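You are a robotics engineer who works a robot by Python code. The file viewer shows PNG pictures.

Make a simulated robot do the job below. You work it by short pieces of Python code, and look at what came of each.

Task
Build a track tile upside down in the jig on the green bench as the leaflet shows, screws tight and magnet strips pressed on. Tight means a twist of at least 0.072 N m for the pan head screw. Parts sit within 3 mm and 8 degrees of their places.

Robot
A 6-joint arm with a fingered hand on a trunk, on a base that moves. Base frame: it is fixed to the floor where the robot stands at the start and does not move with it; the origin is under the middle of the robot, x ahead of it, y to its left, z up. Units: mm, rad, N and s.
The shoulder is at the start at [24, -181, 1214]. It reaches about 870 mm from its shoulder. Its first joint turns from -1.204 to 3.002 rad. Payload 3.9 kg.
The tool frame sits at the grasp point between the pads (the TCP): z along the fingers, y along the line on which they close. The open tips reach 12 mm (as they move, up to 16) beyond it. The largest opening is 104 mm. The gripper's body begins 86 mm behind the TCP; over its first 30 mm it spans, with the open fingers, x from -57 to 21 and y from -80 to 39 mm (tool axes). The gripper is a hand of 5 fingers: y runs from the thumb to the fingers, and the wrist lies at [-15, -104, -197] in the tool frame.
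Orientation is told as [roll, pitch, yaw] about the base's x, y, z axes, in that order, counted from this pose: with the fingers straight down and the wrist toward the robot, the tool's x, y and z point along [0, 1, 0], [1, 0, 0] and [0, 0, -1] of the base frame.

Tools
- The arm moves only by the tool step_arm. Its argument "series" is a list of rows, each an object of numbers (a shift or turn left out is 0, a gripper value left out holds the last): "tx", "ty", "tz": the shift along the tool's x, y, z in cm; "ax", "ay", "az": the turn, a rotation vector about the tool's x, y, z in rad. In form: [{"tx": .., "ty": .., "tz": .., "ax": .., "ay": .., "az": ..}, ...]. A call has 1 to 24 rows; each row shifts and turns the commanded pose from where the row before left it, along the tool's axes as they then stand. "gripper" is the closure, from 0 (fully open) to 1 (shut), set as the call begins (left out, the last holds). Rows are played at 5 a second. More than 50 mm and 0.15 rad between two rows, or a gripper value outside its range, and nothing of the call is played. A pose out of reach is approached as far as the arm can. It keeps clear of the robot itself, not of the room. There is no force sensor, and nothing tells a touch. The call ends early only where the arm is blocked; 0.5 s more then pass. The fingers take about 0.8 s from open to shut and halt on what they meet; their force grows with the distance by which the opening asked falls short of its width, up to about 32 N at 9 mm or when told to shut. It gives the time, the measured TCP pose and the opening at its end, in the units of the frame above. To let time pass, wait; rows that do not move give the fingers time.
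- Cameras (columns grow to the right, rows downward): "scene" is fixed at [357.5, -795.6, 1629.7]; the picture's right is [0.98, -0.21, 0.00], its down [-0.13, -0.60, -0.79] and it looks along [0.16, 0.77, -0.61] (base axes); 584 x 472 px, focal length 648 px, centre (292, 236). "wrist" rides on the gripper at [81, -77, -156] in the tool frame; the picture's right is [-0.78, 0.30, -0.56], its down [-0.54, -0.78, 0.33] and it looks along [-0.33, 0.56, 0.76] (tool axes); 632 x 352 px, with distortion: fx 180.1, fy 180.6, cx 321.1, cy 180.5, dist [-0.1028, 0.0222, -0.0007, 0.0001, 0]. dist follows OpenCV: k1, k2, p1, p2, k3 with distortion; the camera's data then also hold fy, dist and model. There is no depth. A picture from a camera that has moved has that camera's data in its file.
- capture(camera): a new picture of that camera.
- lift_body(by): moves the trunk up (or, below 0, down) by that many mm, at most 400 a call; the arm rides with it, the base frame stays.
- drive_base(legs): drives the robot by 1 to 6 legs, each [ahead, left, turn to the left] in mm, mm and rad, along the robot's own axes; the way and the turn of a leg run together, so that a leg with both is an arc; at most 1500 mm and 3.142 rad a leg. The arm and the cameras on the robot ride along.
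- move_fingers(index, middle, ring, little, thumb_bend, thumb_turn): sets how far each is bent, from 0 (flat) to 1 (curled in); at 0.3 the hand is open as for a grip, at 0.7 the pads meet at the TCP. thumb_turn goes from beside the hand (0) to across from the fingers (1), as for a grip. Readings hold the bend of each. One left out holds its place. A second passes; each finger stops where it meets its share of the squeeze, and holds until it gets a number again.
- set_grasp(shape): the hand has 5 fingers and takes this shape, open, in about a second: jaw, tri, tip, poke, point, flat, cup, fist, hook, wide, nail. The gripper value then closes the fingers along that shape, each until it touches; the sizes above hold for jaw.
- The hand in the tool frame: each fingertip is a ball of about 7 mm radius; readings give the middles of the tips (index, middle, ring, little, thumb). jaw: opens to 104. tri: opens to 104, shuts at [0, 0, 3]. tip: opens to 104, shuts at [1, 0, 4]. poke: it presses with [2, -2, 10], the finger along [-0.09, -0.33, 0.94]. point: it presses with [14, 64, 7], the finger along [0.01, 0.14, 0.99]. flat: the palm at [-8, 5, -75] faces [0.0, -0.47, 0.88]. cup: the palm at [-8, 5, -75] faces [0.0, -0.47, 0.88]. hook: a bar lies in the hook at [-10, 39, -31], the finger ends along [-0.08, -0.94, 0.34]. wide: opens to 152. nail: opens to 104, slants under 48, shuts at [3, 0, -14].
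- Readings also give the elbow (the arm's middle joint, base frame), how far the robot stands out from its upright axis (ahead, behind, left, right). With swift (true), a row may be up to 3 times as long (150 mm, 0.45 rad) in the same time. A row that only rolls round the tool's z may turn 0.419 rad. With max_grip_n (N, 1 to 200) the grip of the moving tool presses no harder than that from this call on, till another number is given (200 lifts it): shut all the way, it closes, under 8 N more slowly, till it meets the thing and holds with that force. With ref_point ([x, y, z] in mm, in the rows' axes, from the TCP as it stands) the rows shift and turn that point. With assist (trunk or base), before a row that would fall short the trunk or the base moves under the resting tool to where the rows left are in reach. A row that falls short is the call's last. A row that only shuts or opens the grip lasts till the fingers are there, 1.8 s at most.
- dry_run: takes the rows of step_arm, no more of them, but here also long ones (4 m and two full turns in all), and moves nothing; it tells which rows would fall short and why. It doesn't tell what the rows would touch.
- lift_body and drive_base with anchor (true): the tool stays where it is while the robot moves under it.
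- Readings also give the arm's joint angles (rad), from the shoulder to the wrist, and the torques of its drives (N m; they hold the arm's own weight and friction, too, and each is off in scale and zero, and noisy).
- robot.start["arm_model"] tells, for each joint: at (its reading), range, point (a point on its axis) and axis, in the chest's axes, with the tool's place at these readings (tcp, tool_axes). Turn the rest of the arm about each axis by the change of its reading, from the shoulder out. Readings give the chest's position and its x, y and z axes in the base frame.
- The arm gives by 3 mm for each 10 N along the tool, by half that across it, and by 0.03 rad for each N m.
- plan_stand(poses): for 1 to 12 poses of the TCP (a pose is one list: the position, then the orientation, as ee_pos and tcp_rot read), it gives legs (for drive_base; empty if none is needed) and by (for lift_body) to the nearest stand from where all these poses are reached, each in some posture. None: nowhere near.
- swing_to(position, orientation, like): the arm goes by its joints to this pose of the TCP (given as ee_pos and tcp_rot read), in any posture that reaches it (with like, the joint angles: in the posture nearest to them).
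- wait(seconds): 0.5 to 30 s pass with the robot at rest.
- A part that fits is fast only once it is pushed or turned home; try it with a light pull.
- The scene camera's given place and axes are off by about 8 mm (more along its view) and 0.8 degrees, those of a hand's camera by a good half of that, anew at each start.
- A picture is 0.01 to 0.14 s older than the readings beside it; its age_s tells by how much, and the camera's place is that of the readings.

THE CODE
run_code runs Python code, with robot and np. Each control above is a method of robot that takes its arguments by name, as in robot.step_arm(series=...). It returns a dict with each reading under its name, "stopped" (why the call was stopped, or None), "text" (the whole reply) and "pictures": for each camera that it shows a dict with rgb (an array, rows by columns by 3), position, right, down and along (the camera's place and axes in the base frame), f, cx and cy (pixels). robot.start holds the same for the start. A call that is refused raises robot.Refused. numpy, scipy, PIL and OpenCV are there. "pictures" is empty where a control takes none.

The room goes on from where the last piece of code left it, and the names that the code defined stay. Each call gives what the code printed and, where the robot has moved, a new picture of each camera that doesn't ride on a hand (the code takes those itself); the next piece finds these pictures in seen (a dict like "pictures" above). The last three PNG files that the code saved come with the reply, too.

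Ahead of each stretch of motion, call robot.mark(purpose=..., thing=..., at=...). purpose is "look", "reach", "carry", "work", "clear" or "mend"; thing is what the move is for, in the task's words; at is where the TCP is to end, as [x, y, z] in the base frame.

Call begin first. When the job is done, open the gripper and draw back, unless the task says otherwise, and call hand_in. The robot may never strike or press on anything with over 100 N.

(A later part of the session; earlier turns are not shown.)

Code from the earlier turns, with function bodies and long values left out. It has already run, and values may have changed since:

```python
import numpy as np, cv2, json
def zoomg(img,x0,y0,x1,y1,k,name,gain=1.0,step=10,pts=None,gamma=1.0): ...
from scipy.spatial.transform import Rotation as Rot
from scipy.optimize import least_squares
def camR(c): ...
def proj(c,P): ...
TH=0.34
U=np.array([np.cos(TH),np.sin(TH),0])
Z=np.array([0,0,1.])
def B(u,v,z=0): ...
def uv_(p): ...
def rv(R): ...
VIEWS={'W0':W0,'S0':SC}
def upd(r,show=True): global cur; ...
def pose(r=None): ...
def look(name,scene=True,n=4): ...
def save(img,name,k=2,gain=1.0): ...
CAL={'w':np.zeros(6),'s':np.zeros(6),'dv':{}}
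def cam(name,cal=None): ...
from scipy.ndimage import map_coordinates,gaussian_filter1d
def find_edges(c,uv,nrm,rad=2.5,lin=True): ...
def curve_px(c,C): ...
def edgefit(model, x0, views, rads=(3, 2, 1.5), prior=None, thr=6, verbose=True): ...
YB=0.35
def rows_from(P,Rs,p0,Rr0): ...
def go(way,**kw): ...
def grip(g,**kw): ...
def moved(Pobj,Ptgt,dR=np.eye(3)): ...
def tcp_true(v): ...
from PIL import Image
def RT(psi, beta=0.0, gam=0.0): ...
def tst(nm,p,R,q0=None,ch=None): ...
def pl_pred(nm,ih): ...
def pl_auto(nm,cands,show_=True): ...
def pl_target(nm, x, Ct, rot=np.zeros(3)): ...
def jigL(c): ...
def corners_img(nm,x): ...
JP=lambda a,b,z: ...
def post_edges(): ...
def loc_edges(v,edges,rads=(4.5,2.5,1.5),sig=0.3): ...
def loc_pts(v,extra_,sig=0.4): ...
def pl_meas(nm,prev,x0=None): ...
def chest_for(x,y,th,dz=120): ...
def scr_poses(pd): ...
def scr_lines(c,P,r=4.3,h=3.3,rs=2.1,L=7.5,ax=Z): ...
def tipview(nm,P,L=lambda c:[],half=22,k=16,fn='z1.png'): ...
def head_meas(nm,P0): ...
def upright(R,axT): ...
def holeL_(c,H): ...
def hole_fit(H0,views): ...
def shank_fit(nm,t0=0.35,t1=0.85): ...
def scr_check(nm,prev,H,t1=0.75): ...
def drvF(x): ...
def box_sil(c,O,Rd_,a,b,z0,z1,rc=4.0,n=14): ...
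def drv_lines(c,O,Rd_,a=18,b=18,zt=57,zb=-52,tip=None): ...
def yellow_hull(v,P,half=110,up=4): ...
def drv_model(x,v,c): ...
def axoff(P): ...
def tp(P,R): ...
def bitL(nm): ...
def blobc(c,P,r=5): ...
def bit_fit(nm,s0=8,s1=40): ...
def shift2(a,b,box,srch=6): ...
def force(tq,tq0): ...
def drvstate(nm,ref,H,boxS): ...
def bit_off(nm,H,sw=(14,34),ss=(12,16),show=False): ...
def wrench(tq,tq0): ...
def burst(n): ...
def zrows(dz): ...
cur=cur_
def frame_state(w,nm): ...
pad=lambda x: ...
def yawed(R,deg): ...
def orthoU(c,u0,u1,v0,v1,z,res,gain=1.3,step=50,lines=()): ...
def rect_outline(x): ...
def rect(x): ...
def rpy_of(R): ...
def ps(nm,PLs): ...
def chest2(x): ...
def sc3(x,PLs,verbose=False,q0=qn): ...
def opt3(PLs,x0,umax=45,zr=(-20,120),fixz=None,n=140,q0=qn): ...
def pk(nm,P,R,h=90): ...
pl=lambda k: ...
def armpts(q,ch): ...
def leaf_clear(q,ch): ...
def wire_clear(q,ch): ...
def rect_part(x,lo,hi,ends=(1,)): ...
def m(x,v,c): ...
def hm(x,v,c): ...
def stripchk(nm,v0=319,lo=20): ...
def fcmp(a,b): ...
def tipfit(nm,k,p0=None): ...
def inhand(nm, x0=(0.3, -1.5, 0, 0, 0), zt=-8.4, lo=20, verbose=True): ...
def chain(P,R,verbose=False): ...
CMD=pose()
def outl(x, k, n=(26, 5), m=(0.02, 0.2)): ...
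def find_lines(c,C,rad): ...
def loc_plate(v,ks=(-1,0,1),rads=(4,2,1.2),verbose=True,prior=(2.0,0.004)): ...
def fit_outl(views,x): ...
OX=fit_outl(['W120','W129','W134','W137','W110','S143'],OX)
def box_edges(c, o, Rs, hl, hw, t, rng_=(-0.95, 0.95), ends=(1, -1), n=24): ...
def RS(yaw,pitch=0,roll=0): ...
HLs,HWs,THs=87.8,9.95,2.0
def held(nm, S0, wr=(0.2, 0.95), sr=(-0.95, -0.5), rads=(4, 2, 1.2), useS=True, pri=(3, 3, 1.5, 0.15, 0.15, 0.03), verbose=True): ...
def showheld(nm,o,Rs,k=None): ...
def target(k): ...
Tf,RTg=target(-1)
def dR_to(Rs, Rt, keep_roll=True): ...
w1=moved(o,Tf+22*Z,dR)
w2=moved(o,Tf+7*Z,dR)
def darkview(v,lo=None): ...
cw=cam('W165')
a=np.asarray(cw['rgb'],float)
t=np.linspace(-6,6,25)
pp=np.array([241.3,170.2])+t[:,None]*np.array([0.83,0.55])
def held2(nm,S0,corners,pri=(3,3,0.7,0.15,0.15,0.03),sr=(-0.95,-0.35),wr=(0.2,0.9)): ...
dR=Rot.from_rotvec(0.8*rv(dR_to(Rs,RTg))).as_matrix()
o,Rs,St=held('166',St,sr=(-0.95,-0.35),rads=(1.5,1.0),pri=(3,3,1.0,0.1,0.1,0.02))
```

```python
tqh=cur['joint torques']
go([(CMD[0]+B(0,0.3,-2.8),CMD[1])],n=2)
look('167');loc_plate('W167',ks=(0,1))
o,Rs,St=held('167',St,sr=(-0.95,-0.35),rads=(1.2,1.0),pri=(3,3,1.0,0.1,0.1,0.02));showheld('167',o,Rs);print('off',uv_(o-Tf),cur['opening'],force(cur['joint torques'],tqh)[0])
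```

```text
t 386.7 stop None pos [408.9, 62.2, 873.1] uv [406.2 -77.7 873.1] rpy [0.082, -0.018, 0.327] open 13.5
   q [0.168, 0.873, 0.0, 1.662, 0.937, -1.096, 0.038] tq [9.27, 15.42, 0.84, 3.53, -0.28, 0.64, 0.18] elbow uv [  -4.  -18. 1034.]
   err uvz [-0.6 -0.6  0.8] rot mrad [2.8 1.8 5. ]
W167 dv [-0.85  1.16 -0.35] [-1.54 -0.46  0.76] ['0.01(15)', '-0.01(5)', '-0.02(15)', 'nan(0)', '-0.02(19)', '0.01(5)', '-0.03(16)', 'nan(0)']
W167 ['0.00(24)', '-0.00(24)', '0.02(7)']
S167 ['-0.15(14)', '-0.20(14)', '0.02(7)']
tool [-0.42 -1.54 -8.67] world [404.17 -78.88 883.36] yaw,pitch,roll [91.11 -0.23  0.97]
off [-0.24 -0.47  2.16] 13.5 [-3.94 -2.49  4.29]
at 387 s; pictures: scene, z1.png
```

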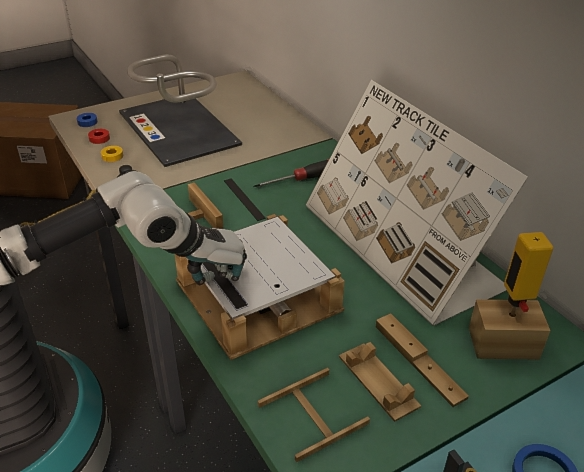

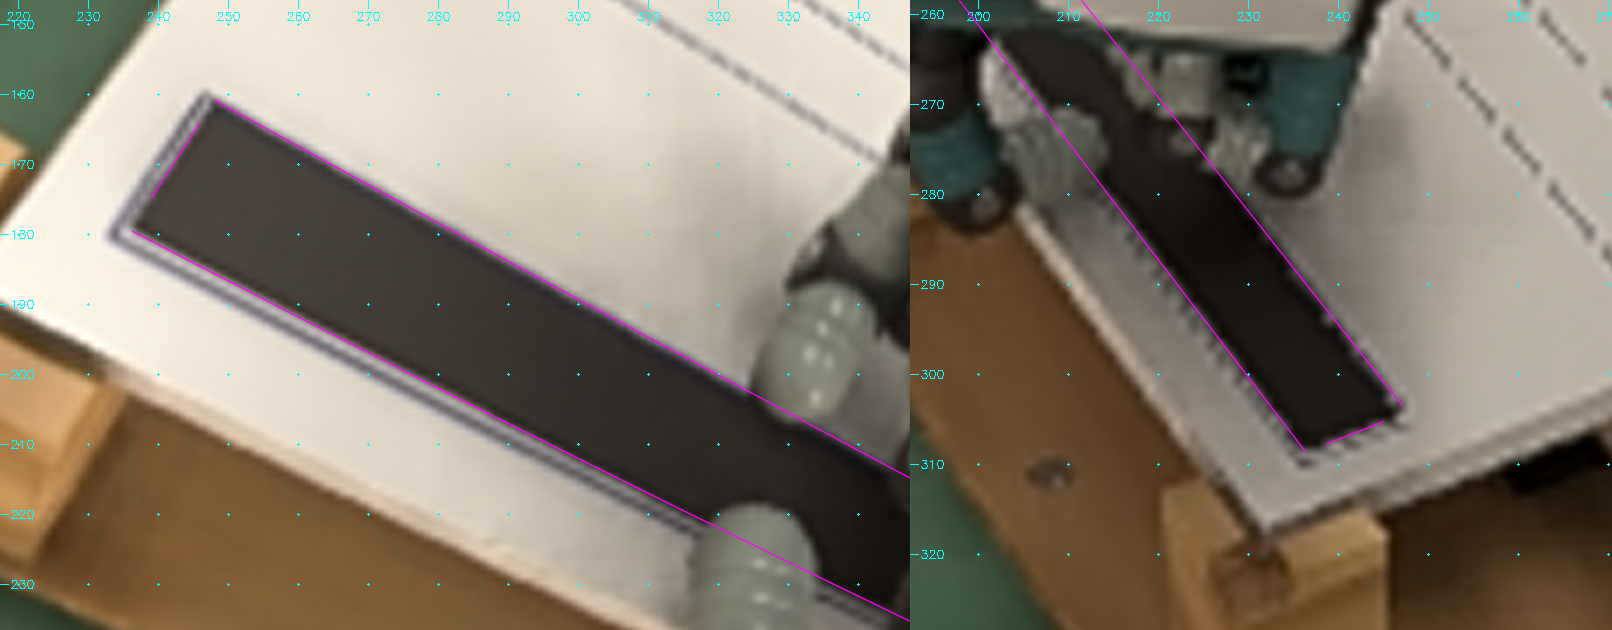

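```python
r=grip(0.765,n=2)
R0p=RT(0.6,0,1.2);Pc=Tf-R0p@np.array([3.0,-1.0,0])
go([(CMD[0]+4*Z,CMD[1]),(B(*uv_(Pc)[:2],883.0),R0p)],v=5,w=0.05,blend=2)
look('168');loc_plate('W168',ks=(0,1))
def lying(nm,k,wr=(0.2,0.9),sr=(-0.95,-0.35),x0=(0,0,0),z=0.0,rads=(1.3,1.0),views='WS'):
    T,Rt=target(k)
    def P(x): return T+Rt[:,0]*x[1]-Rt[:,1]*x[0]+z*Z,Rot.from_rotvec(Z*np.radians(x[2])).as_matrix()@Rt
    def m(x,v,c):
        o,Rs=P(x);return box_edges(c,o,Rs,HLs,HWs,THs,wr,(1,)) if v[0]=='W' else box_edges(c,o,Rs,HLs,HWs,THs,sr,(-1,),14)
    x=edgefit(m,x0,[a+nm for a in views],rads=rads,thr=4);print('lying du,dv,yaw',x.round(2));return x,*P(x)
x,o,Rs=lying('168',-1);showheld('168',o,Rs);print(cur['opening'])
```

```text
t 388.2 stop None pos [409.5, 63.3, 874.8] uv [407.2 -76.9 874.8] rpy [0.083, -0.018, 0.326] open 24.5
   q [0.169, 0.869, 0.0, 1.66, 0.939, -1.098, 0.037] tq [8.87, 17.11, 0.89, 3.32, -0.92, 0.56, 0.15] elbow uv [  -4.  -18. 1034.]
   tips [[1.7, 20.2, -13.8], [-8.8, -4.2, -47.9], [-24.3, -7.6, -57.4], [-36.2, -8.9, -62.9], [1.7, -21.0, -15.6]] [0.71, 0.94, 0.96, 0.97, 0.5, 1.0]
t 389.7 stop None pos [409.0, 59.1, 883.3] uv [405.3 -80.7 883.3] rpy [0.001, -0.022, 0.351] open 24.5
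   q [0.154, 0.881, 0.0, 1.71, 0.873, -1.11, 0.04] tq [9.32, 18.92, 0.79, 3.78, -1.1, 0.65, 0.17] elbow uv [  -7.  -22. 1035.]
   err uvz [-0.1  0.7  0.3] rot mrad [ 1.  -1.   0.5]
W168 dv [0.03 1.2  1.12] [-0.83 -1.36  1.13] ['-0.00(14)', '-0.00(5)', '-0.00(15)', 'nan(0)', '0.01(16)', '0.00(5)', '-0.00(16)', 'nan(0)']
W168 ['-0.06(24)', '0.09(24)', '0.10(7)']
S168 ['0.11(13)', '-0.18(14)', '-0.60(7)']
lying du,dv,yaw [ 0.79 -0.05  0.28]
24.5
at 390 s; pictures: scene, z1.png
```

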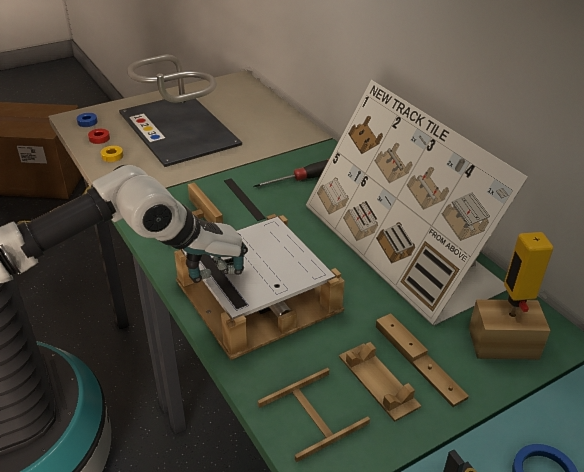

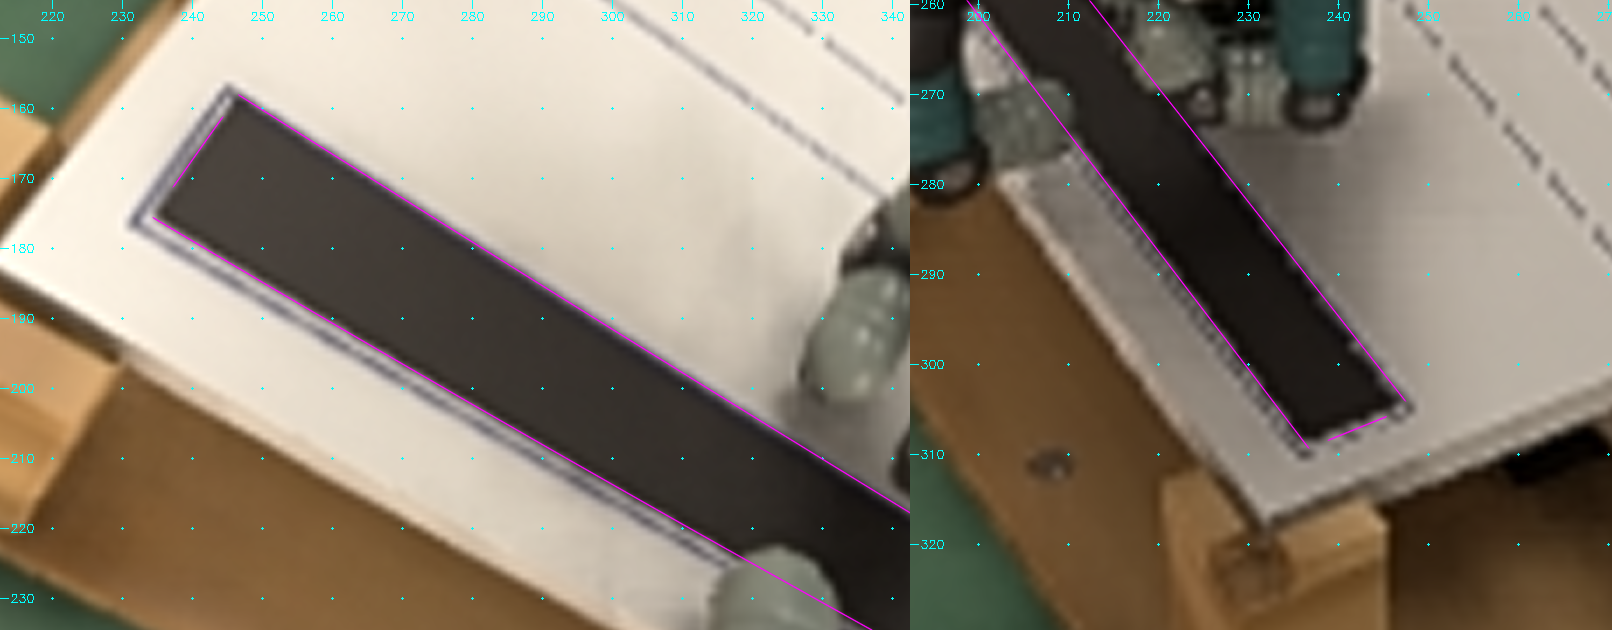

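```python
tqh=cur['joint torques']
robot.mark(purpose='work',thing='press the front magnet strip on',at=list(CMD[0]-20*Z))
P0=CMD[0].copy()
go([(P0-2*Z,R0p)],n=2,gripper=1.0,max_grip_n=16)
go([(P0-18*Z,R0p)],n=5,hold=1)
print(cur['fingertips'][0],cur['fingertips'][4],force(cur['joint torques'],tqh)[0])
look('169');loc_plate('W169',ks=(0,1))
x,o,Rs=lying('169',-1,x0=x);showheld('169',o,Rs)
```

```text
t 390.6 stop None pos [410.0, 59.7, 882.5] uv [406.4 -80.4 882.5] rpy [0.004, -0.024, 0.35] open 11.5
   q [0.154, 0.876, 0.0, 1.709, 0.869, -1.108, 0.038] tq [9.52, 18.0, 0.84, 3.75, -1.2, 0.67, 0.16] elbow uv [  -9.  -19. 1033.]
   err uvz [1.  1.  1.5] rot mrad [ 4.  -3.  -0.4]
t 392.5 stop None pos [410.9, 58.9, 873.3] uv [407.  -81.5 873.3] rpy [-0.001, -0.036, 0.351] open 0.1
   q [0.159, 0.852, 0.0, 1.677, 0.855, -1.087, 0.007] tq [3.32, 11.92, 0.84, 0.19, -0.32, -0.96, -0.02] elbow uv [  -5.  -16. 1031.]
   err uvz [ 1.6 -0.1  8.3] rot mrad [ -0.8 -15.1   0.5]
[4.9, 4.3, -15.7] [3.8, -6.6, -17.5] [-6.82 -2.3  18.59]
W169 dv [ 0.27 -1.31  0.04] [ 0.53  0.86 -1.62] ['-0.01(14)', '0.02(5)', '0.01(15)', 'nan(0)', '-0.00(18)', '0.01(5)', '-0.00(19)', 'nan(0)']
W169 ['-0.05(24)', '0.10(24)', '0.10(7)']
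S169 ['0.03(13)', '-0.12(14)', '-0.60(7)']
lying du,dv,yaw [ 0.81 -0.06  0.25]
at 393 s; pictures: scene, z1.png
```

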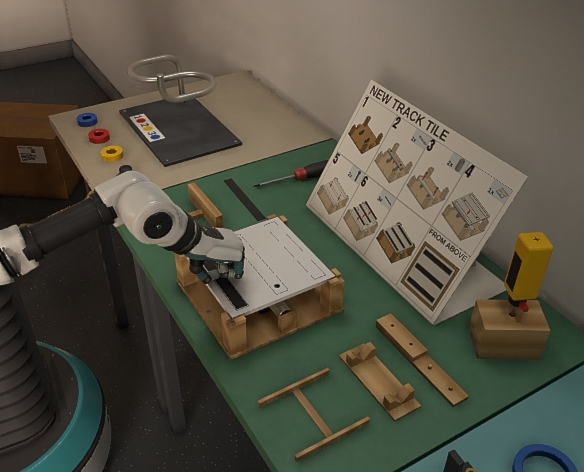

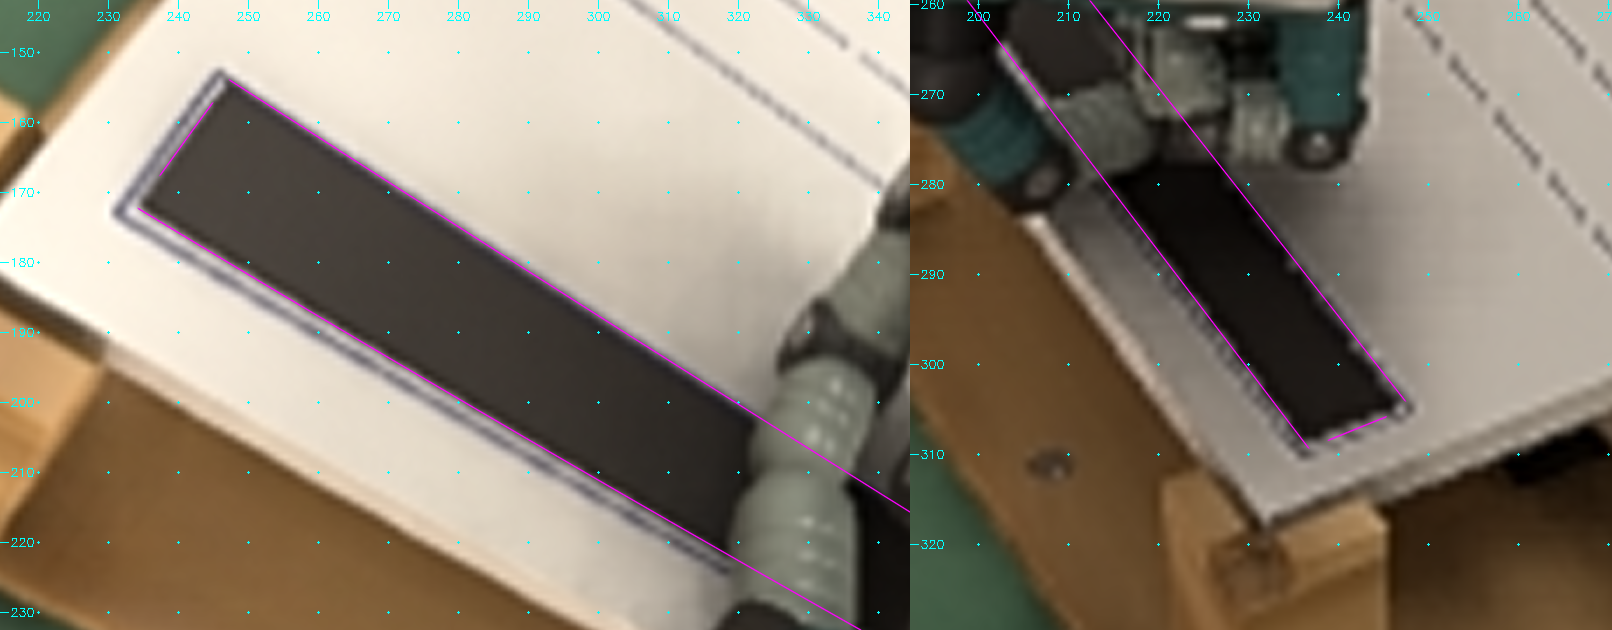

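```python
def press_at(P,z_up=879.5,z_dn=863.5,du=-1.2,v=22):
    Pu=P.copy();Pu[2]=z_up;Pd=P+du*U;Pd[2]=z_dn;Pl=CMD[0].copy();Pl[2]=z_up
    go([(Pl,CMD[1]),(Pu,CMD[1])],v=v,blend=3,show=False)
    go([(Pd,CMD[1])],n=3,hold=1,show=False)
    print(uv_(pose()[0]),force(cur['joint torques'],tqh)[0],cur['stopped'])
def press_rows(Ps,z_up=880.,z_dn=863.5,du=-1.2):
    # one flowing series: up, across, down, dwell for each point
    global CMD
    pts=[];p=CMD[0].copy()
    for P in Ps:
        a=p.copy();a[2]=z_up;b=P.copy();b[2]=z_up;d=P+du*U;d[2]=z_dn
        if p[2]<z_up-3: pts+=[(p+a)/2,a]
        n=max(2,int(np.ceil(np.linalg.norm(b-a)/32)));pts+=[a+(b-a)*(0.5-0.5*np.cos(np.pi*t)) +Z*3*np.sin(np.pi*t) for t in np.linspace(0,1,n+2)[1:]]
        pts+=[b+(d-b)*t for t in(0.35,0.7,1.0,1.0,1.0)];p=d
        r=robot.step_arm(series=rows_from(pts,[CMD[1]]*len(pts),*CMD));upd(r,False);CMD=(pts[-1],CMD[1]);pts=[]
        print(uv_(pose()[0]),'F',force(cur['joint torques'],tqh)[0],cur['stopped'])
        if cur['stopped']: break
Pm=P0+B(-0.6,0,0)
press_rows([Pm-RTg[:,0]*68,Pm+RTg[:,0]*68])
look('170')
save(VIEWS['W170']['rgb'],'z2.png',2,1.0)
zoomg(VIEWS['S170'],170,215,290,325,8,'z1.png',1.2)
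```

```text
[ 406.12 -148.22  873.6 ] F [-3.05  1.3  16.52] None
[402.49 -12.44 874.5 ] F [-11.68  -8.19  27.67] None
at 398 s; pictures: scene, z2.png, z1.png
```

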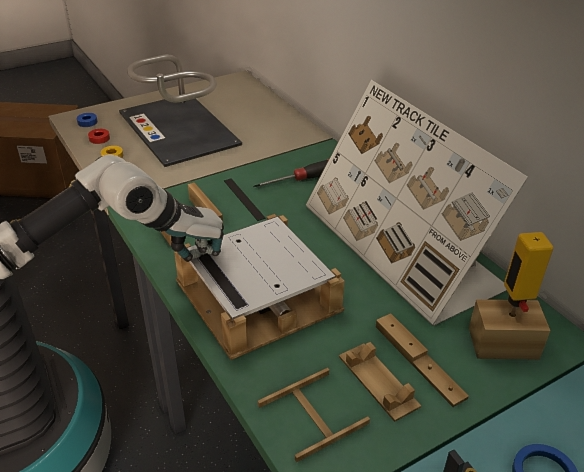

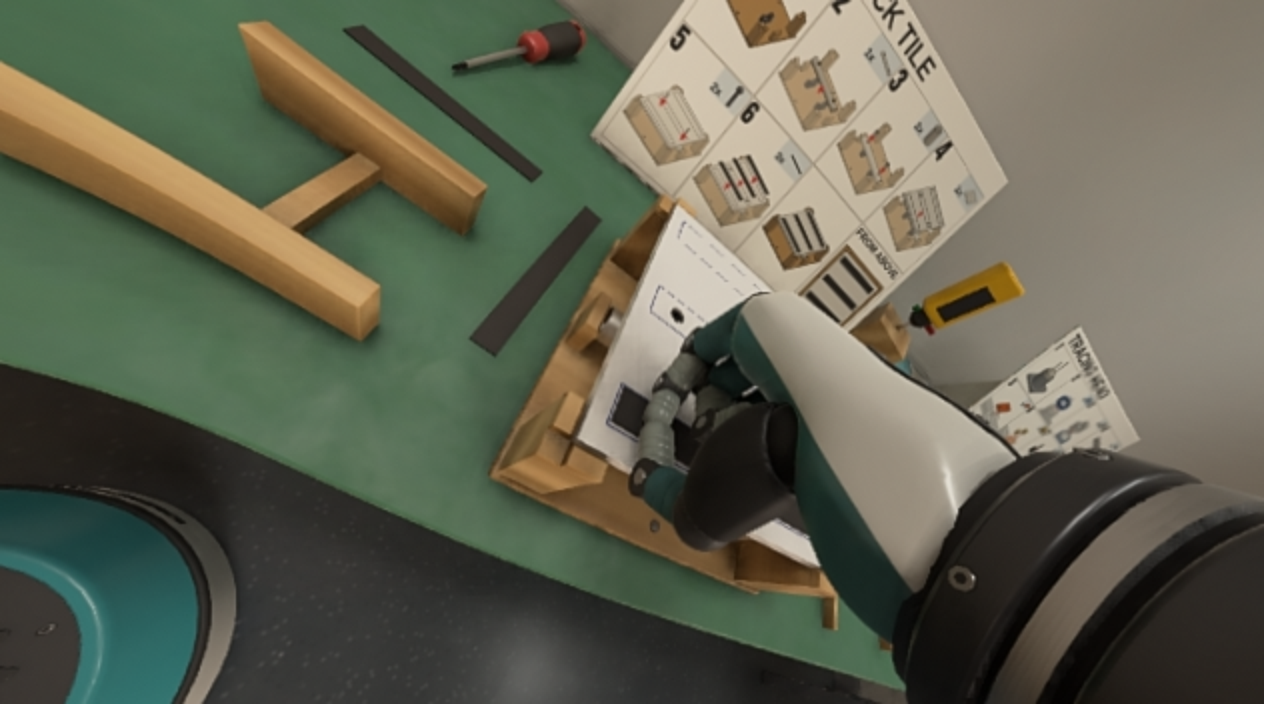

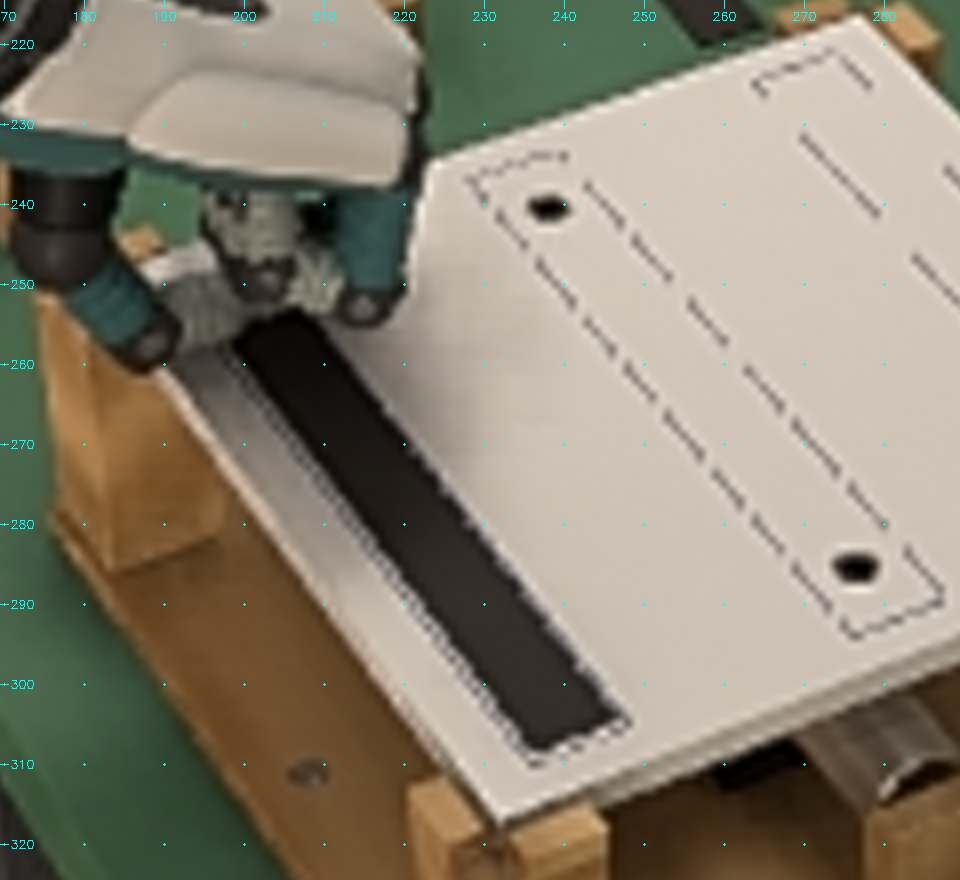

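```python
Pt_=Tf+RTg[:,0]*62-R0p@np.array([3.0,0,0])+U*0.8
Pu=Pt_.copy();Pu[2]=882;Pd=Pt_.copy();Pd[2]=872.8
go([(B(*uv_(CMD[0])[:2],880),R0p)],n=2,show=False)
go([(Pu,R0p),(Pd,R0p)],v=3.5,blend=1,gripper=0.765)
look('171');tq1=cur['joint torques'];print(cur['opening'],cur['fingertips'][0],cur['fingertips'][4])
go([(Pd-6.0*U,R0p)],n=3)
look('172');print(force(cur['joint torques'],tq1)[0],cur['fingertips'][0],cur['fingertips'][4])
for n in('171','172'): print(shift2(VIEWS['S170'],VIEWS['S'+n],(204,262,222,276),3),shift2(VIEWS['S170'],VIEWS['S'+n],(230,296,252,314),3),shift2(VIEWS['S170'],VIEWS['S'+n],(268,278,292,298),3))
ims=[zoomg(VIEWS['W'+n],280,170,360,250,9,None,1.1) for n in('171','172')]
Image.fromarray(np.concatenate(ims,1)).save('z1.png')
```

```text
t 401.1 stop None pos [389.0, 116.9, 873.3] uv [405.7 -19.5 873.3] rpy [-0.002, -0.028, 0.352] open 24.3
   q [0.131, 0.726, 0.0, 1.841, 0.684, -1.203, 0.113] tq [7.46, 13.73, 0.93, 3.27, -0.78, 0.26, 0.12] elbow uv [ -3.  13. 999.]
   err uvz [ 1.1 -0.1  0.5] rot mrad [-1.9 -7.1  1.5]
24.3 [2.1, 20.2, -13.9] [1.5, -20.6, -15.3]
t 401.9 stop None pos [382.1, 114.5, 872.8] uv [398.4 -19.5 872.8] rpy [0.0, -0.024, 0.35] open 24.8
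   q [0.103, 0.752, 0.0, 1.859, 0.696, -1.183, 0.134] tq [6.58, 14.01, 0.86, 2.76, -0.71, 0.04, 0.15] elbow uv [ -12.   11. 1000.]
   err uvz [-0.2 -0.1  0. ] rot mrad [ 0.  -3.1 -0.5]
[1.59 0.64 0.57] [2.1, 20.2, -13.9] [1.5, -20.6, -15.3]
(array([6.52, 8.54]), np.float32(0.997)) (array([0.03, 0.04]), np.float32(0.999)) (array([-0.01, -0.01]), np.float32(0.999))
(array([5.54, 8.36]), np.float32(0.993)) (array([0.06, 0.  ]), np.float32(0.999)) (array([-0.02, -0.01]), np.float32(0.999))
at 402 s; pictures: scene, z1.png
```

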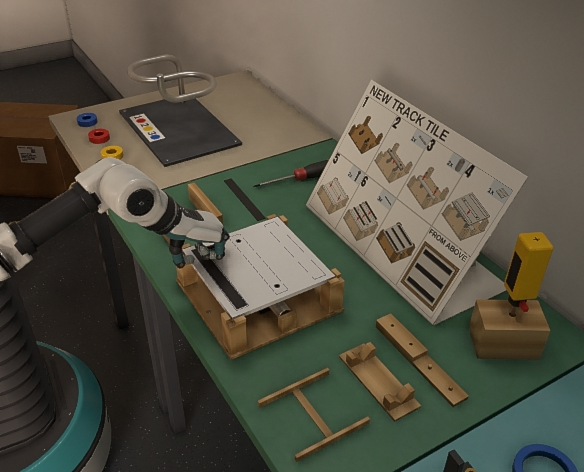

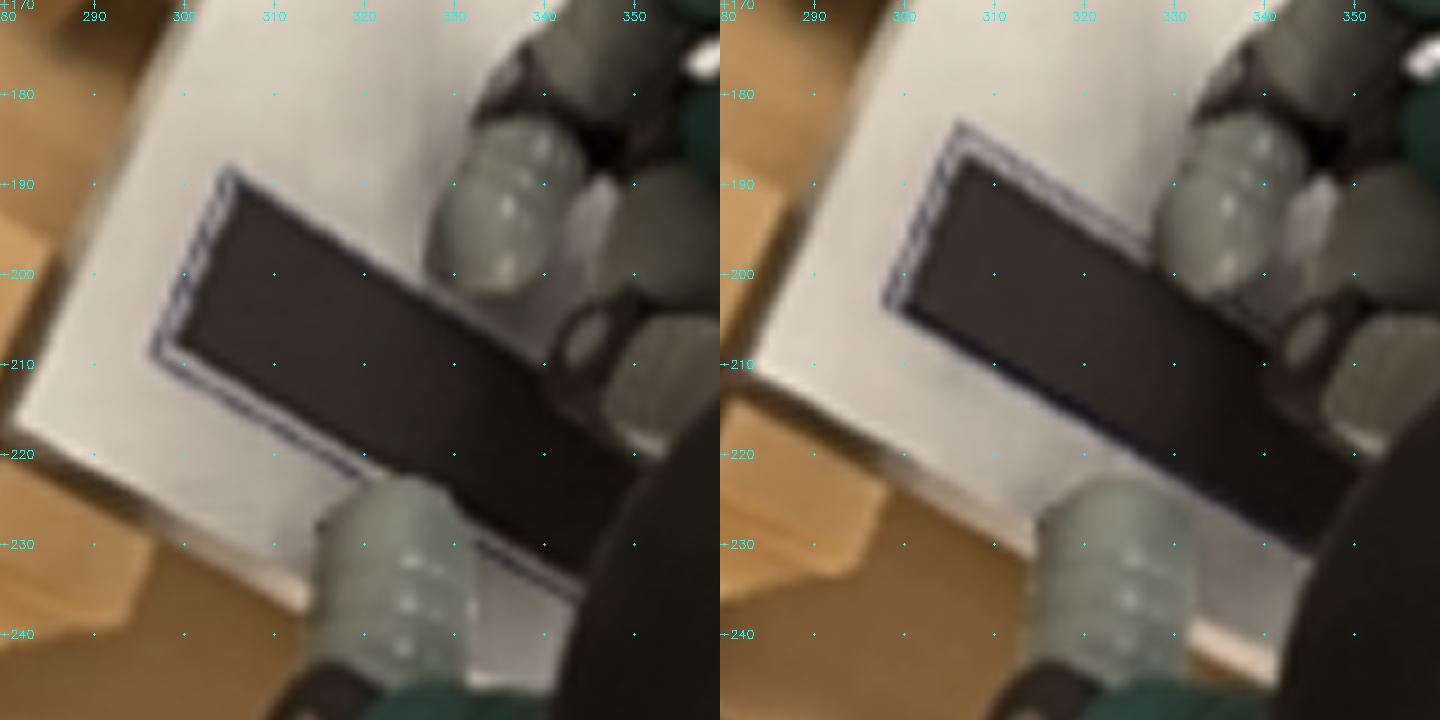

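```python
a,b_,c_,d_=B(859,129,1063),B(859,-296,1068),B(710,-299,804),B(703,120,805)
def leafview(v,s0,s1,t0,t1,res=0.2):
    c=cam(v);ss=np.arange(s0,s1,res/425);ts=np.arange(t0,t1,res/302);S,T=np.meshgrid(ss,ts);S=S.ravel()[:,None];T=T.ravel()[:,None]
    P=(a*(1-S)+b_*S)*(1-T)+(d_*(1-S)+c_*S)*T;uv=proj(c,P).astype(np.float32)
    return np.clip(1.15*cv2.remap(np.asarray(c['rgb'],np.float32),uv[:,0].reshape(len(ts),-1),uv[:,1].reshape(len(ts),-1),cv2.INTER_CUBIC),0,255).astype(np.uint8)
P6=(a*0.62+b_*0.38)*0.24+(d_*0.62+c_*0.38)*0.76
sc=[]
for k in VIEWS:
    if k[0] in 'WS' and k[1:].isdigit():
        c=cam(k);q=(P6-c['position'])@camR(c)
        if q[2]<=0 or np.hypot(q[0],q[1])/q[2]>1.9: continue
        uv=proj(c,np.array([P6,P6+10*(b_-a)/425,P6+10*(d_-a)/302]));H,W=c['rgb'].shape[:2]
        if 25<uv[0,0]<W-25 and 25<uv[0,1]<H-25 and not(k[0]=='W' and uv[0,0]>330 and uv[0,1]>140): sc.append((round(abs(np.cross(uv[1]-uv[0],uv[2]-uv[0]))**0.5/10,2),k))
sc=sorted(sc)[::-1];print(sc[:12])
ims=[leafview(k,0.22,1.0,0.52,1.0,0.28) for k in('S143','W165',sc[0][1])]
Image.fromarray(np.concatenate(ims,0)).save('z1.png')
loc_plate('W172',ks=(0,1));x,o,Rs=lying('172',-1,wr=(0.78,0.95),sr=(-0.95,0.3),x0=(-0.7,0,1.0))
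```

```text
[(np.float64(0.77), 'W89'), (np.float64(0.75), 'W33'), (np.float64(0.68), 'W3'), (np.float64(0.68), 'W14'), (np.float64(0.67), 'W164'), (np.float64(0.67), 'W16'), (np.float64(0.67), 'W15'), (np.float64(0.66), 'W34'), (np.float64(0.64), 'W35'), (np.float64(0.63), 'W74'), (np.float64(0.63), 'W73'), (np.float64(0.63), 'W72')]
W172 dv [-0.45 -0.01 -0.03] [ 0.04 -0.73 -1.21] ['-0.03(5)', '0.01(5)', '-0.08(6)', 'nan(0)', '-0.01(9)', '0.00(5)', '-0.04(8)', 'nan(0)']
W172 ['0.11(24)', '-0.08(24)', '0.10(7)']
S172 ['0.20(14)', '-0.10(14)', '-0.50(7)']
lying du,dv,yaw [-0.44  0.04  0.96]
at 402 s; pictures: z1.png
```

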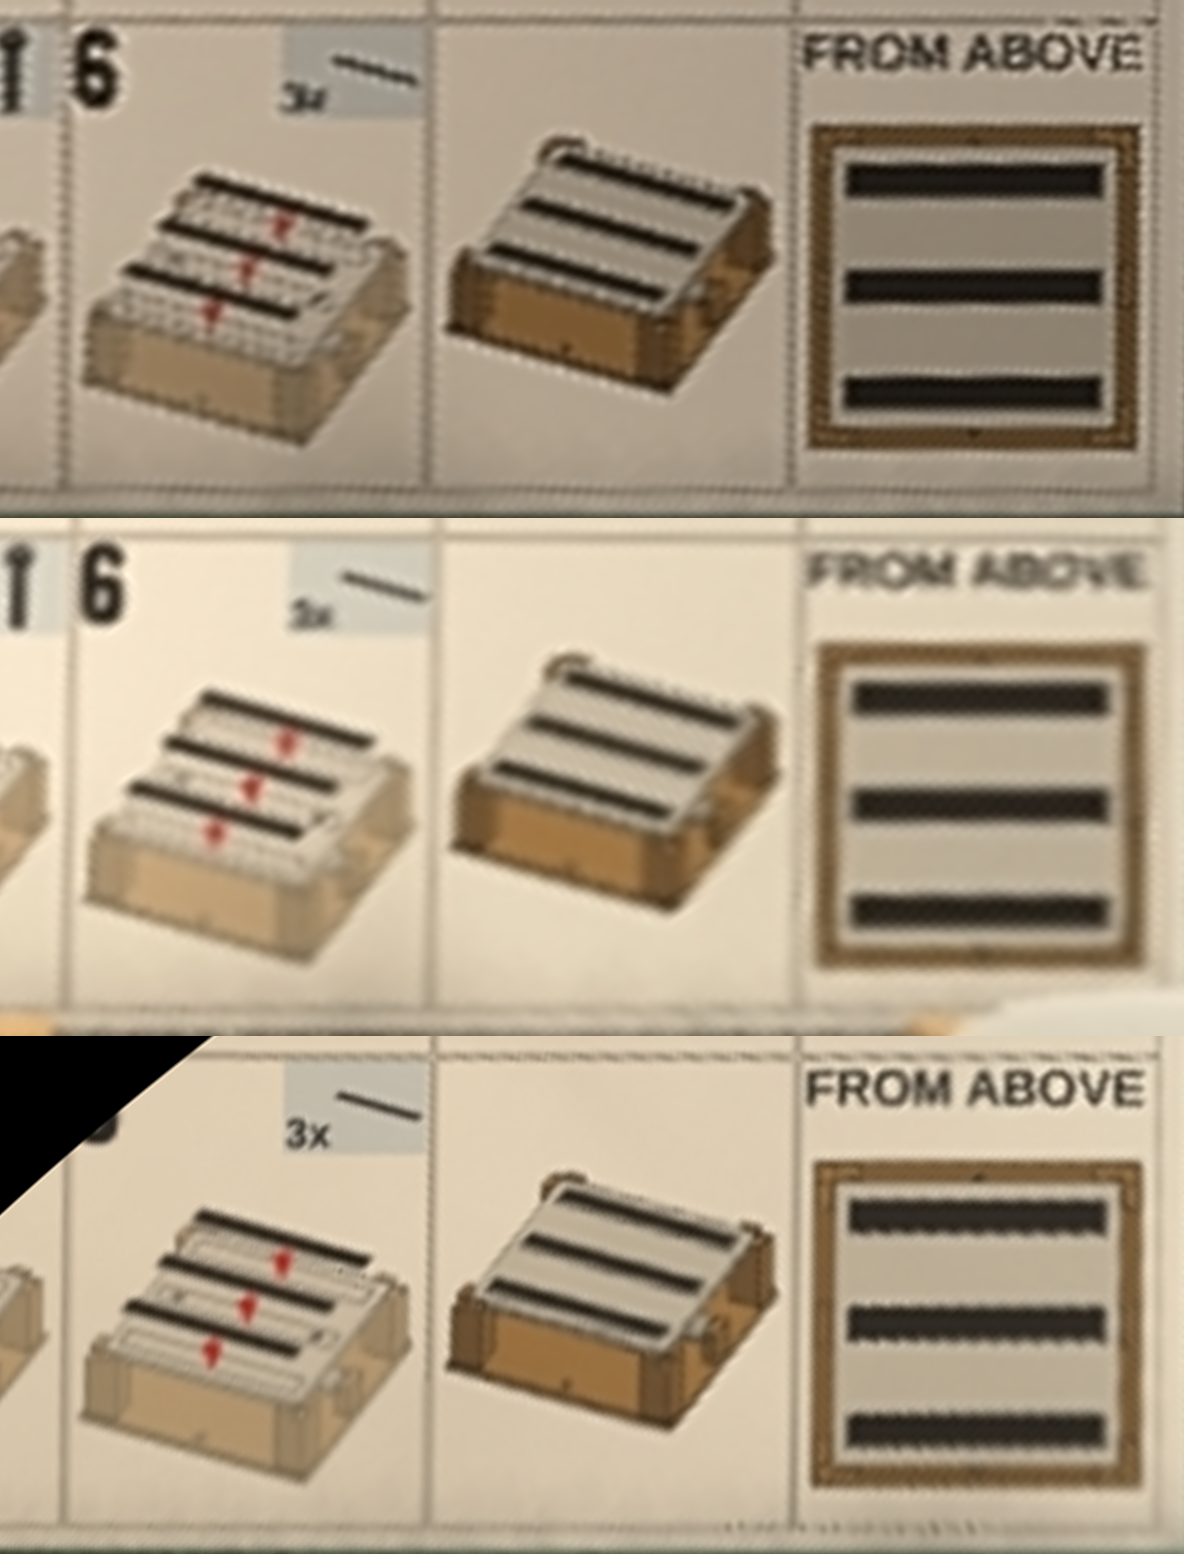

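```python
robot.mark(purpose='mend',thing='front magnet strip',at=list(CMD[0]+8.6*U))
go([(CMD[0]+4.5*U,R0p)],n=2)
look('173',n=3);loc_plate('W173',ks=(0,1),verbose=False);x,o,Rs=lying('173',-1,wr=(0.78,0.95),sr=(-0.95,0.3),x0=x)
p,R=tcp_true('W173');print(R.T@(o+Rs[:,0]*65-p),uv_(p),uv_(tcp_true('W172')[0]))
```

```text
t 402.8 stop None pos [387.0, 115.1, 872.2] uv [403.2 -20.5 872.2] rpy [-0.002, -0.023, 0.35] open 24.5
   q [0.124, 0.737, 0.0, 1.845, 0.691, -1.197, 0.119] tq [7.29, 13.22, 0.88, 3.02, -0.74, 0.25, 0.12] elbow uv [  -9.   12. 1001.]
   err uvz [ 0.2 -1.1 -0.6] rot mrad [-2.  -2.1 -0.5]
W173 ['0.19(24)', '-0.20(24)', '0.11(7)']
S173 ['0.29(14)', '-0.01(14)', '-0.50(7)']
lying du,dv,yaw [-0.64  0.05  0.99]
[ 7.43 -0.57 -7.44] [402.76 -20.83 873.79] [399.43 -20.47 872.97]
at 403 s; pictures: scene
```

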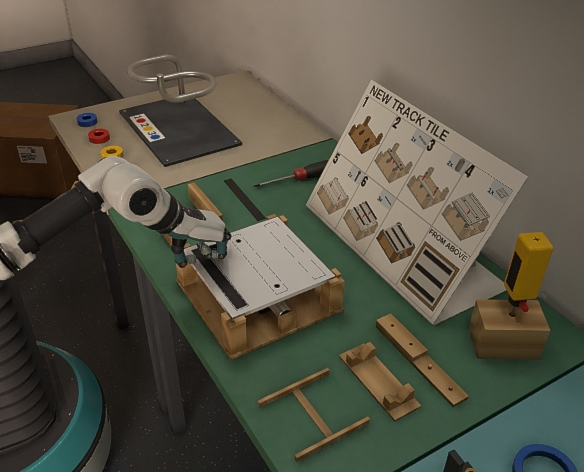

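```python
go([(CMD[0]+5.8*U,R0p)],n=3)
look('174',n=3);loc_plate('W174',ks=(0,1),verbose=False);x,o,Rs=lying('174',-1,wr=(0.78,0.95),sr=(-0.95,0.3),x0=(0.2,0,0.5))
```

```text
t 403.6 stop None pos [390.9, 117.9, 872.3] uv [407.8 -19.2 872.3] rpy [0.0, -0.022, 0.348] open 24.5
   q [0.147, 0.716, 0.0, 1.829, 0.681, -1.211, 0.103] tq [7.25, 13.02, 0.96, 3.11, -0.7, 0.24, 0.11] elbow uv [ -3.  13. 997.]
   err uvz [-1.   0.2 -0.5] rot mrad [ 0.  -1.1 -2.5]
W174 ['-0.07(7)', 'nan(0)', '0.09(7)']
S174 ['0.12(14)', '-0.02(14)', '-0.46(6)']
lying du,dv,yaw [-0.59  0.19  1.13]
at 404 s; pictures: scene
```

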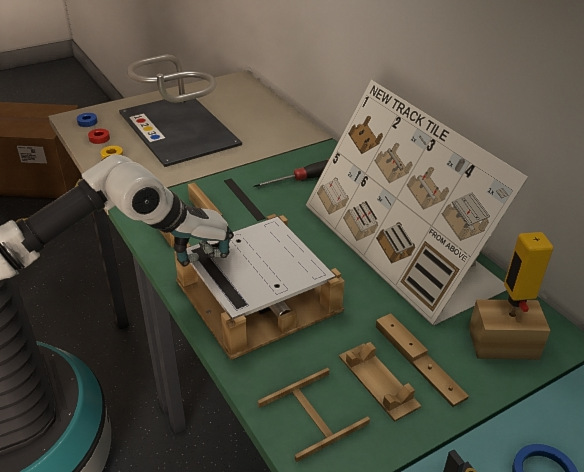

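```python
p,R=tcp_true('W174');print(R.T@(o+Rs[:,0]*65-p),uv_(p),force(cur['joint torques'],VIEWS['W173']['read']['joint torques'])[0])
ims=[zoomg(VIEWS['W'+n],280,170,350,250,7,None,1.1) for n in('172','173','174')]
Image.fromarray(np.concatenate(ims,1)).save('z1.png')
```

```text
[ 6.44 -5.59 -7.54] [407.64 -19.66 873.78] [-0.01 -0.4   0.07]
at 404 s; pictures: z1.png
```

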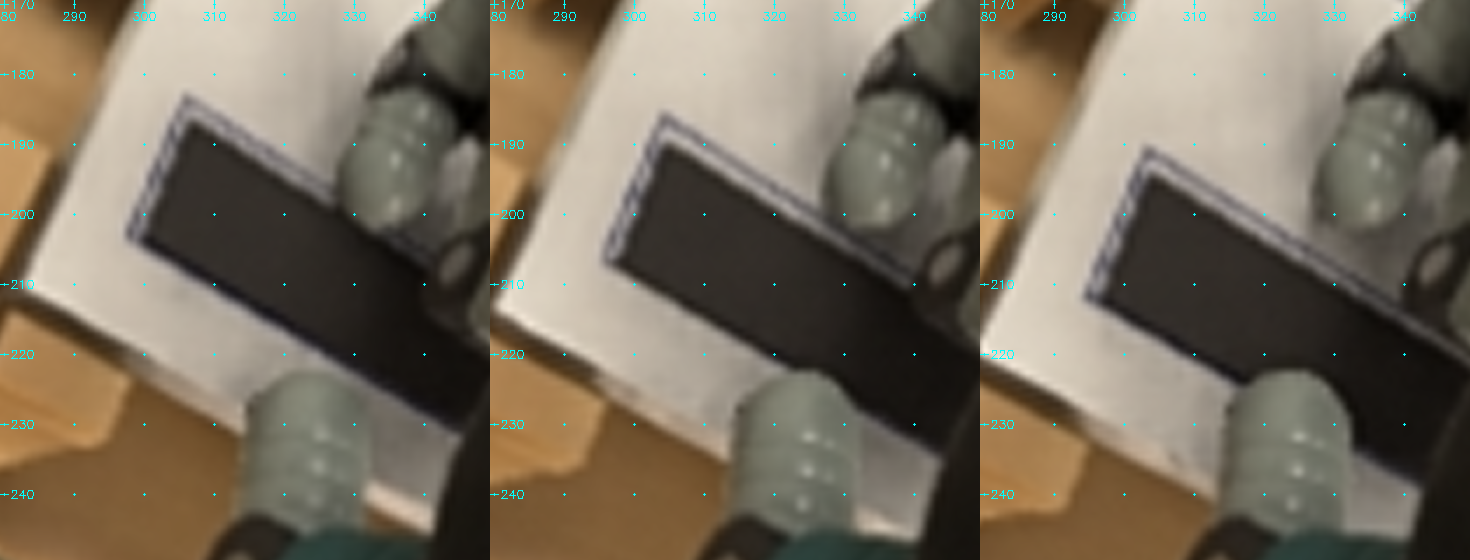

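```python
go([(CMD[0]+1.5*U,R0p)],n=1)
look('175',n=3);loc_plate('W175',ks=(0,1),verbose=False);x,o,Rs=lying('175',-1,wr=(0.84,0.97),sr=(-0.95,0.3),x0=(0.0,0,0.5))
p,R=tcp_true('W175');print(R.T@(o+Rs[:,0]*65-p),uv_(p),force(cur['joint torques'],VIEWS['W173']['read']['joint torques'])[0])
ims=[zoomg(VIEWS['W'+n],280,170,350,250,7,None,1.1) for n in('171','174','175')]
Image.fromarray(np.concatenate(ims,1)).save('z1.png')
```

```text
t 404.2 stop None pos [393.4, 118.2, 873.4] uv [410.3 -19.8 873.4] rpy [-0.001, -0.024, 0.351] open 24.5
   q [0.155, 0.707, 0.0, 1.822, 0.677, -1.216, 0.098] tq [7.62, 13.11, 1.01, 3.16, -0.74, 0.26, 0.1] elbow uv [  1.  19. 996.]
   err uvz [-0.1 -0.3  0.6] rot mrad [-1.  -3.1  0.5]
W175 ['nan(0)', '0.01(24)', '0.13(7)']
S175 ['-0.15(14)', '-0.20(13)', '-0.39(7)']
lying du,dv,yaw [0.59 0.25 0.98]
[ 6.05 -6.37 -7.49] [409.78 -19.17 873.84] [-0.52 -0.2  -0.19]
at 404 s; pictures: scene, z1.png
```

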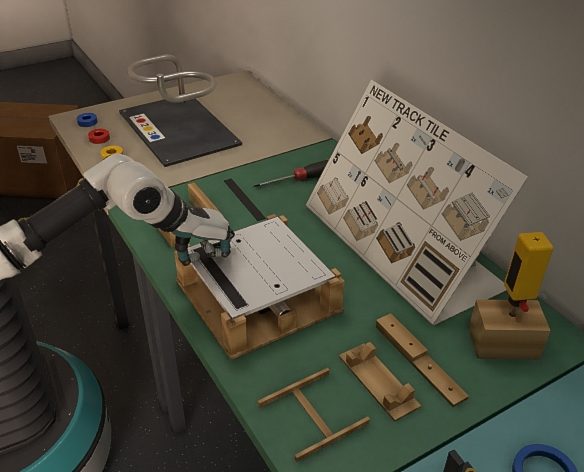

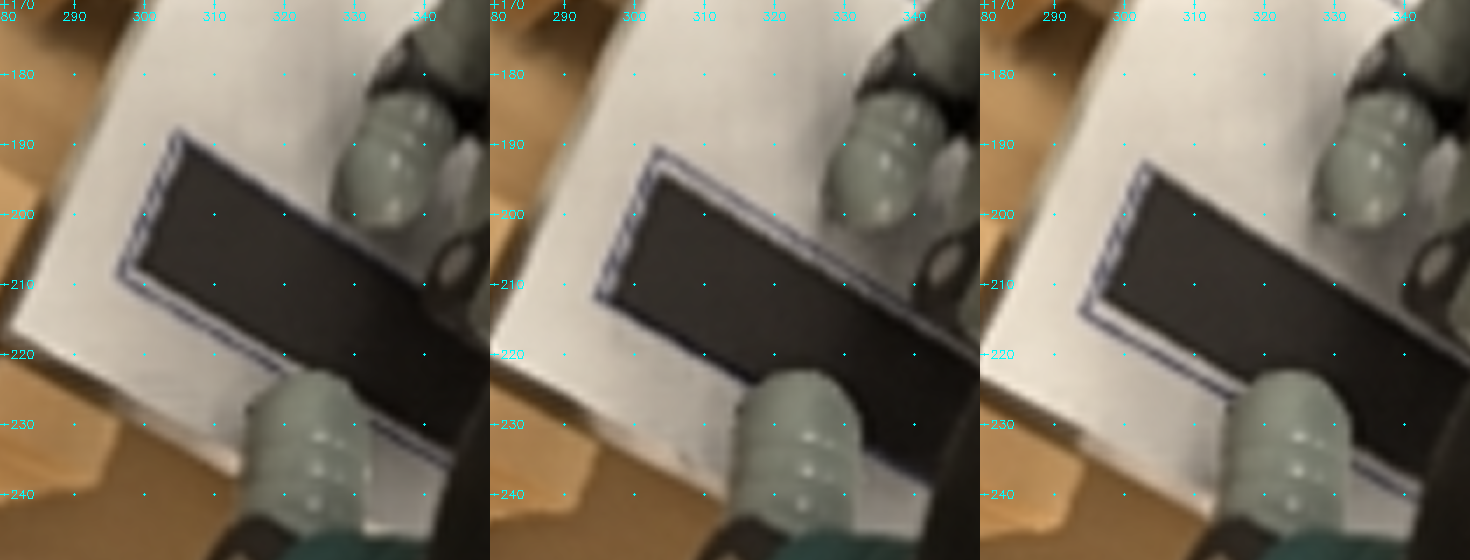

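```python
robot.mark(purpose='work',thing='press the front magnet strip on',at=list(Pm-9*Z))
Pu=Pm.copy();Pu[2]=881
go([(CMD[0]+B(-1.5,0,9),R0p)],n=2,show=False)
go([(Pu,R0p)],v=16,gripper=1.0,max_grip_n=24,show=False);tqh=cur['joint torques'];print(cur['opening'],uv_(pose()[0]))
look('176',n=3);loc_plate('W176',ks=(0,1),verbose=False);x,o,Rs=lying('176',-1,x0=(0.8,0,0.2))
go([(Pu-7*Z,R0p),(Pu+B(-4,-1,-26),R0p)],v=5,blend=1,hold=4)
print(cur['fingertips'][0],cur['fingertips'][4],force(cur['joint torques'],tqh)[0])
look('177',n=3);loc_plate('W177',ks=(0,1),verbose=False);x,o,Rs=lying('177',-1,x0=x);showheld('177',o,Rs)
```

```text
0.0 [406.66 -82.22 880.1 ]
W176 ['0.15(24)', '-0.10(24)', '0.11(7)']
S176 ['0.01(14)', '-0.14(14)', '-0.60(7)']
lying du,dv,yaw [ 1.06 -0.08  0.1 ]
t 409.5 stop None pos [411.7, 57.0, 872.1] uv [407.1 -83.6 872.1] rpy [-0.005, -0.046, 0.352] open 1.1
   q [0.147, 0.86, 0.0, 1.672, 0.864, -1.058, 0.003] tq [-6.07, 5.11, 0.89, -4.39, 0.75, -3.42, -0.19] elbow uv [ -10.  -18. 1028.]
   err uvz [ 6.3 -1.2 17.1] rot mrad [ -4.7 -25.1   1.4]
[4.6, 4.2, -16.2] [3.1, -5.8, -17.6] [-3.36 -4.38 35.95]
W177 ['0.21(24)', '-0.19(24)', '0.11(7)']
S177 ['0.00(14)', '-0.10(14)', '-0.60(7)']
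lying du,dv,yaw [ 1.05 -0.03  0.1 ]
at 410 s; pictures: scene, z1.png
```

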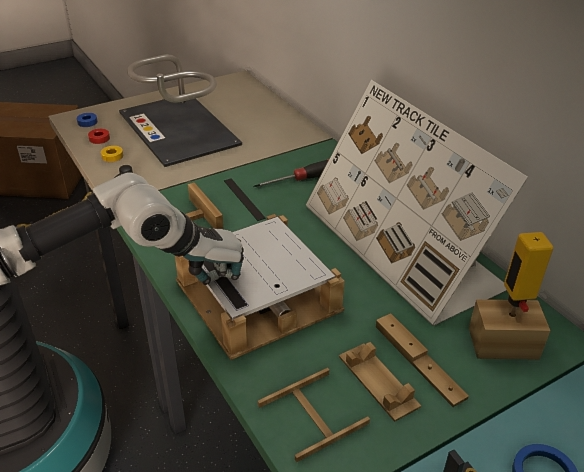

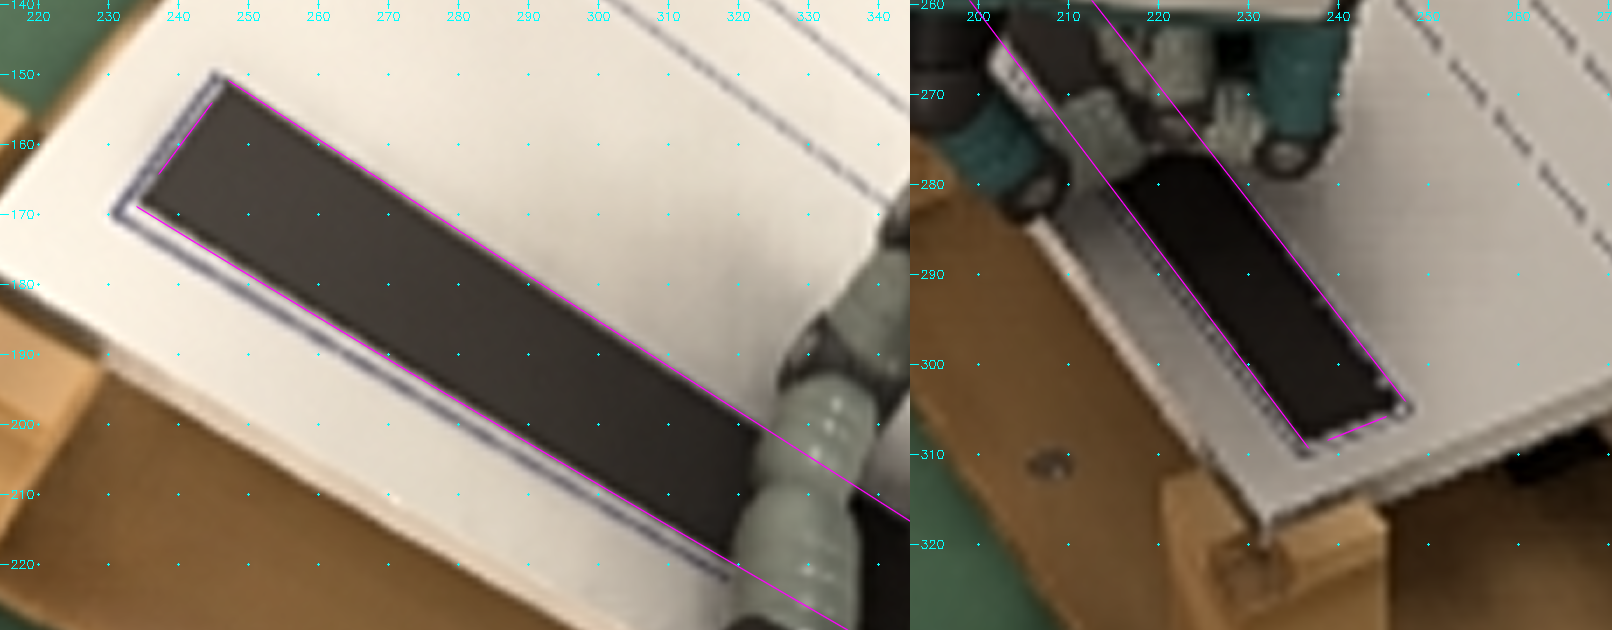

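```python
Pt_=Tf-R0p@np.array([3.0,0,0])+U*0.8
Pu2=Pt_.copy();Pu2[2]=881;Pd=Pt_.copy();Pd[2]=872.8
go([(Pu-2*Z,R0p)],n=3,show=False)
go([(Pu2,R0p),(Pd,R0p)],v=2.5,blend=1,gripper=0.765,show=False)
go([(Pd-2.6*U,R0p)],n=2,show=False)
look('178',n=3);loc_plate('W178',ks=(0,1),verbose=False);x,o,Rs=lying('178',-1,x0=x);tq1=cur['joint torques']
p,R=tcp_true('W178');print(R.T@(o-p),uv_(p),cur['opening'])
```

```text
W178 ['0.20(24)', '-0.10(24)', '0.09(7)']
S178 ['-0.08(13)', '-0.18(14)', '-0.50(7)']
lying du,dv,yaw [0.98 0.1  0.12]
[ 3.38  3.08 -8.26] [402.55 -81.73 872.87] 25.1
at 414 s; pictures: scene
```

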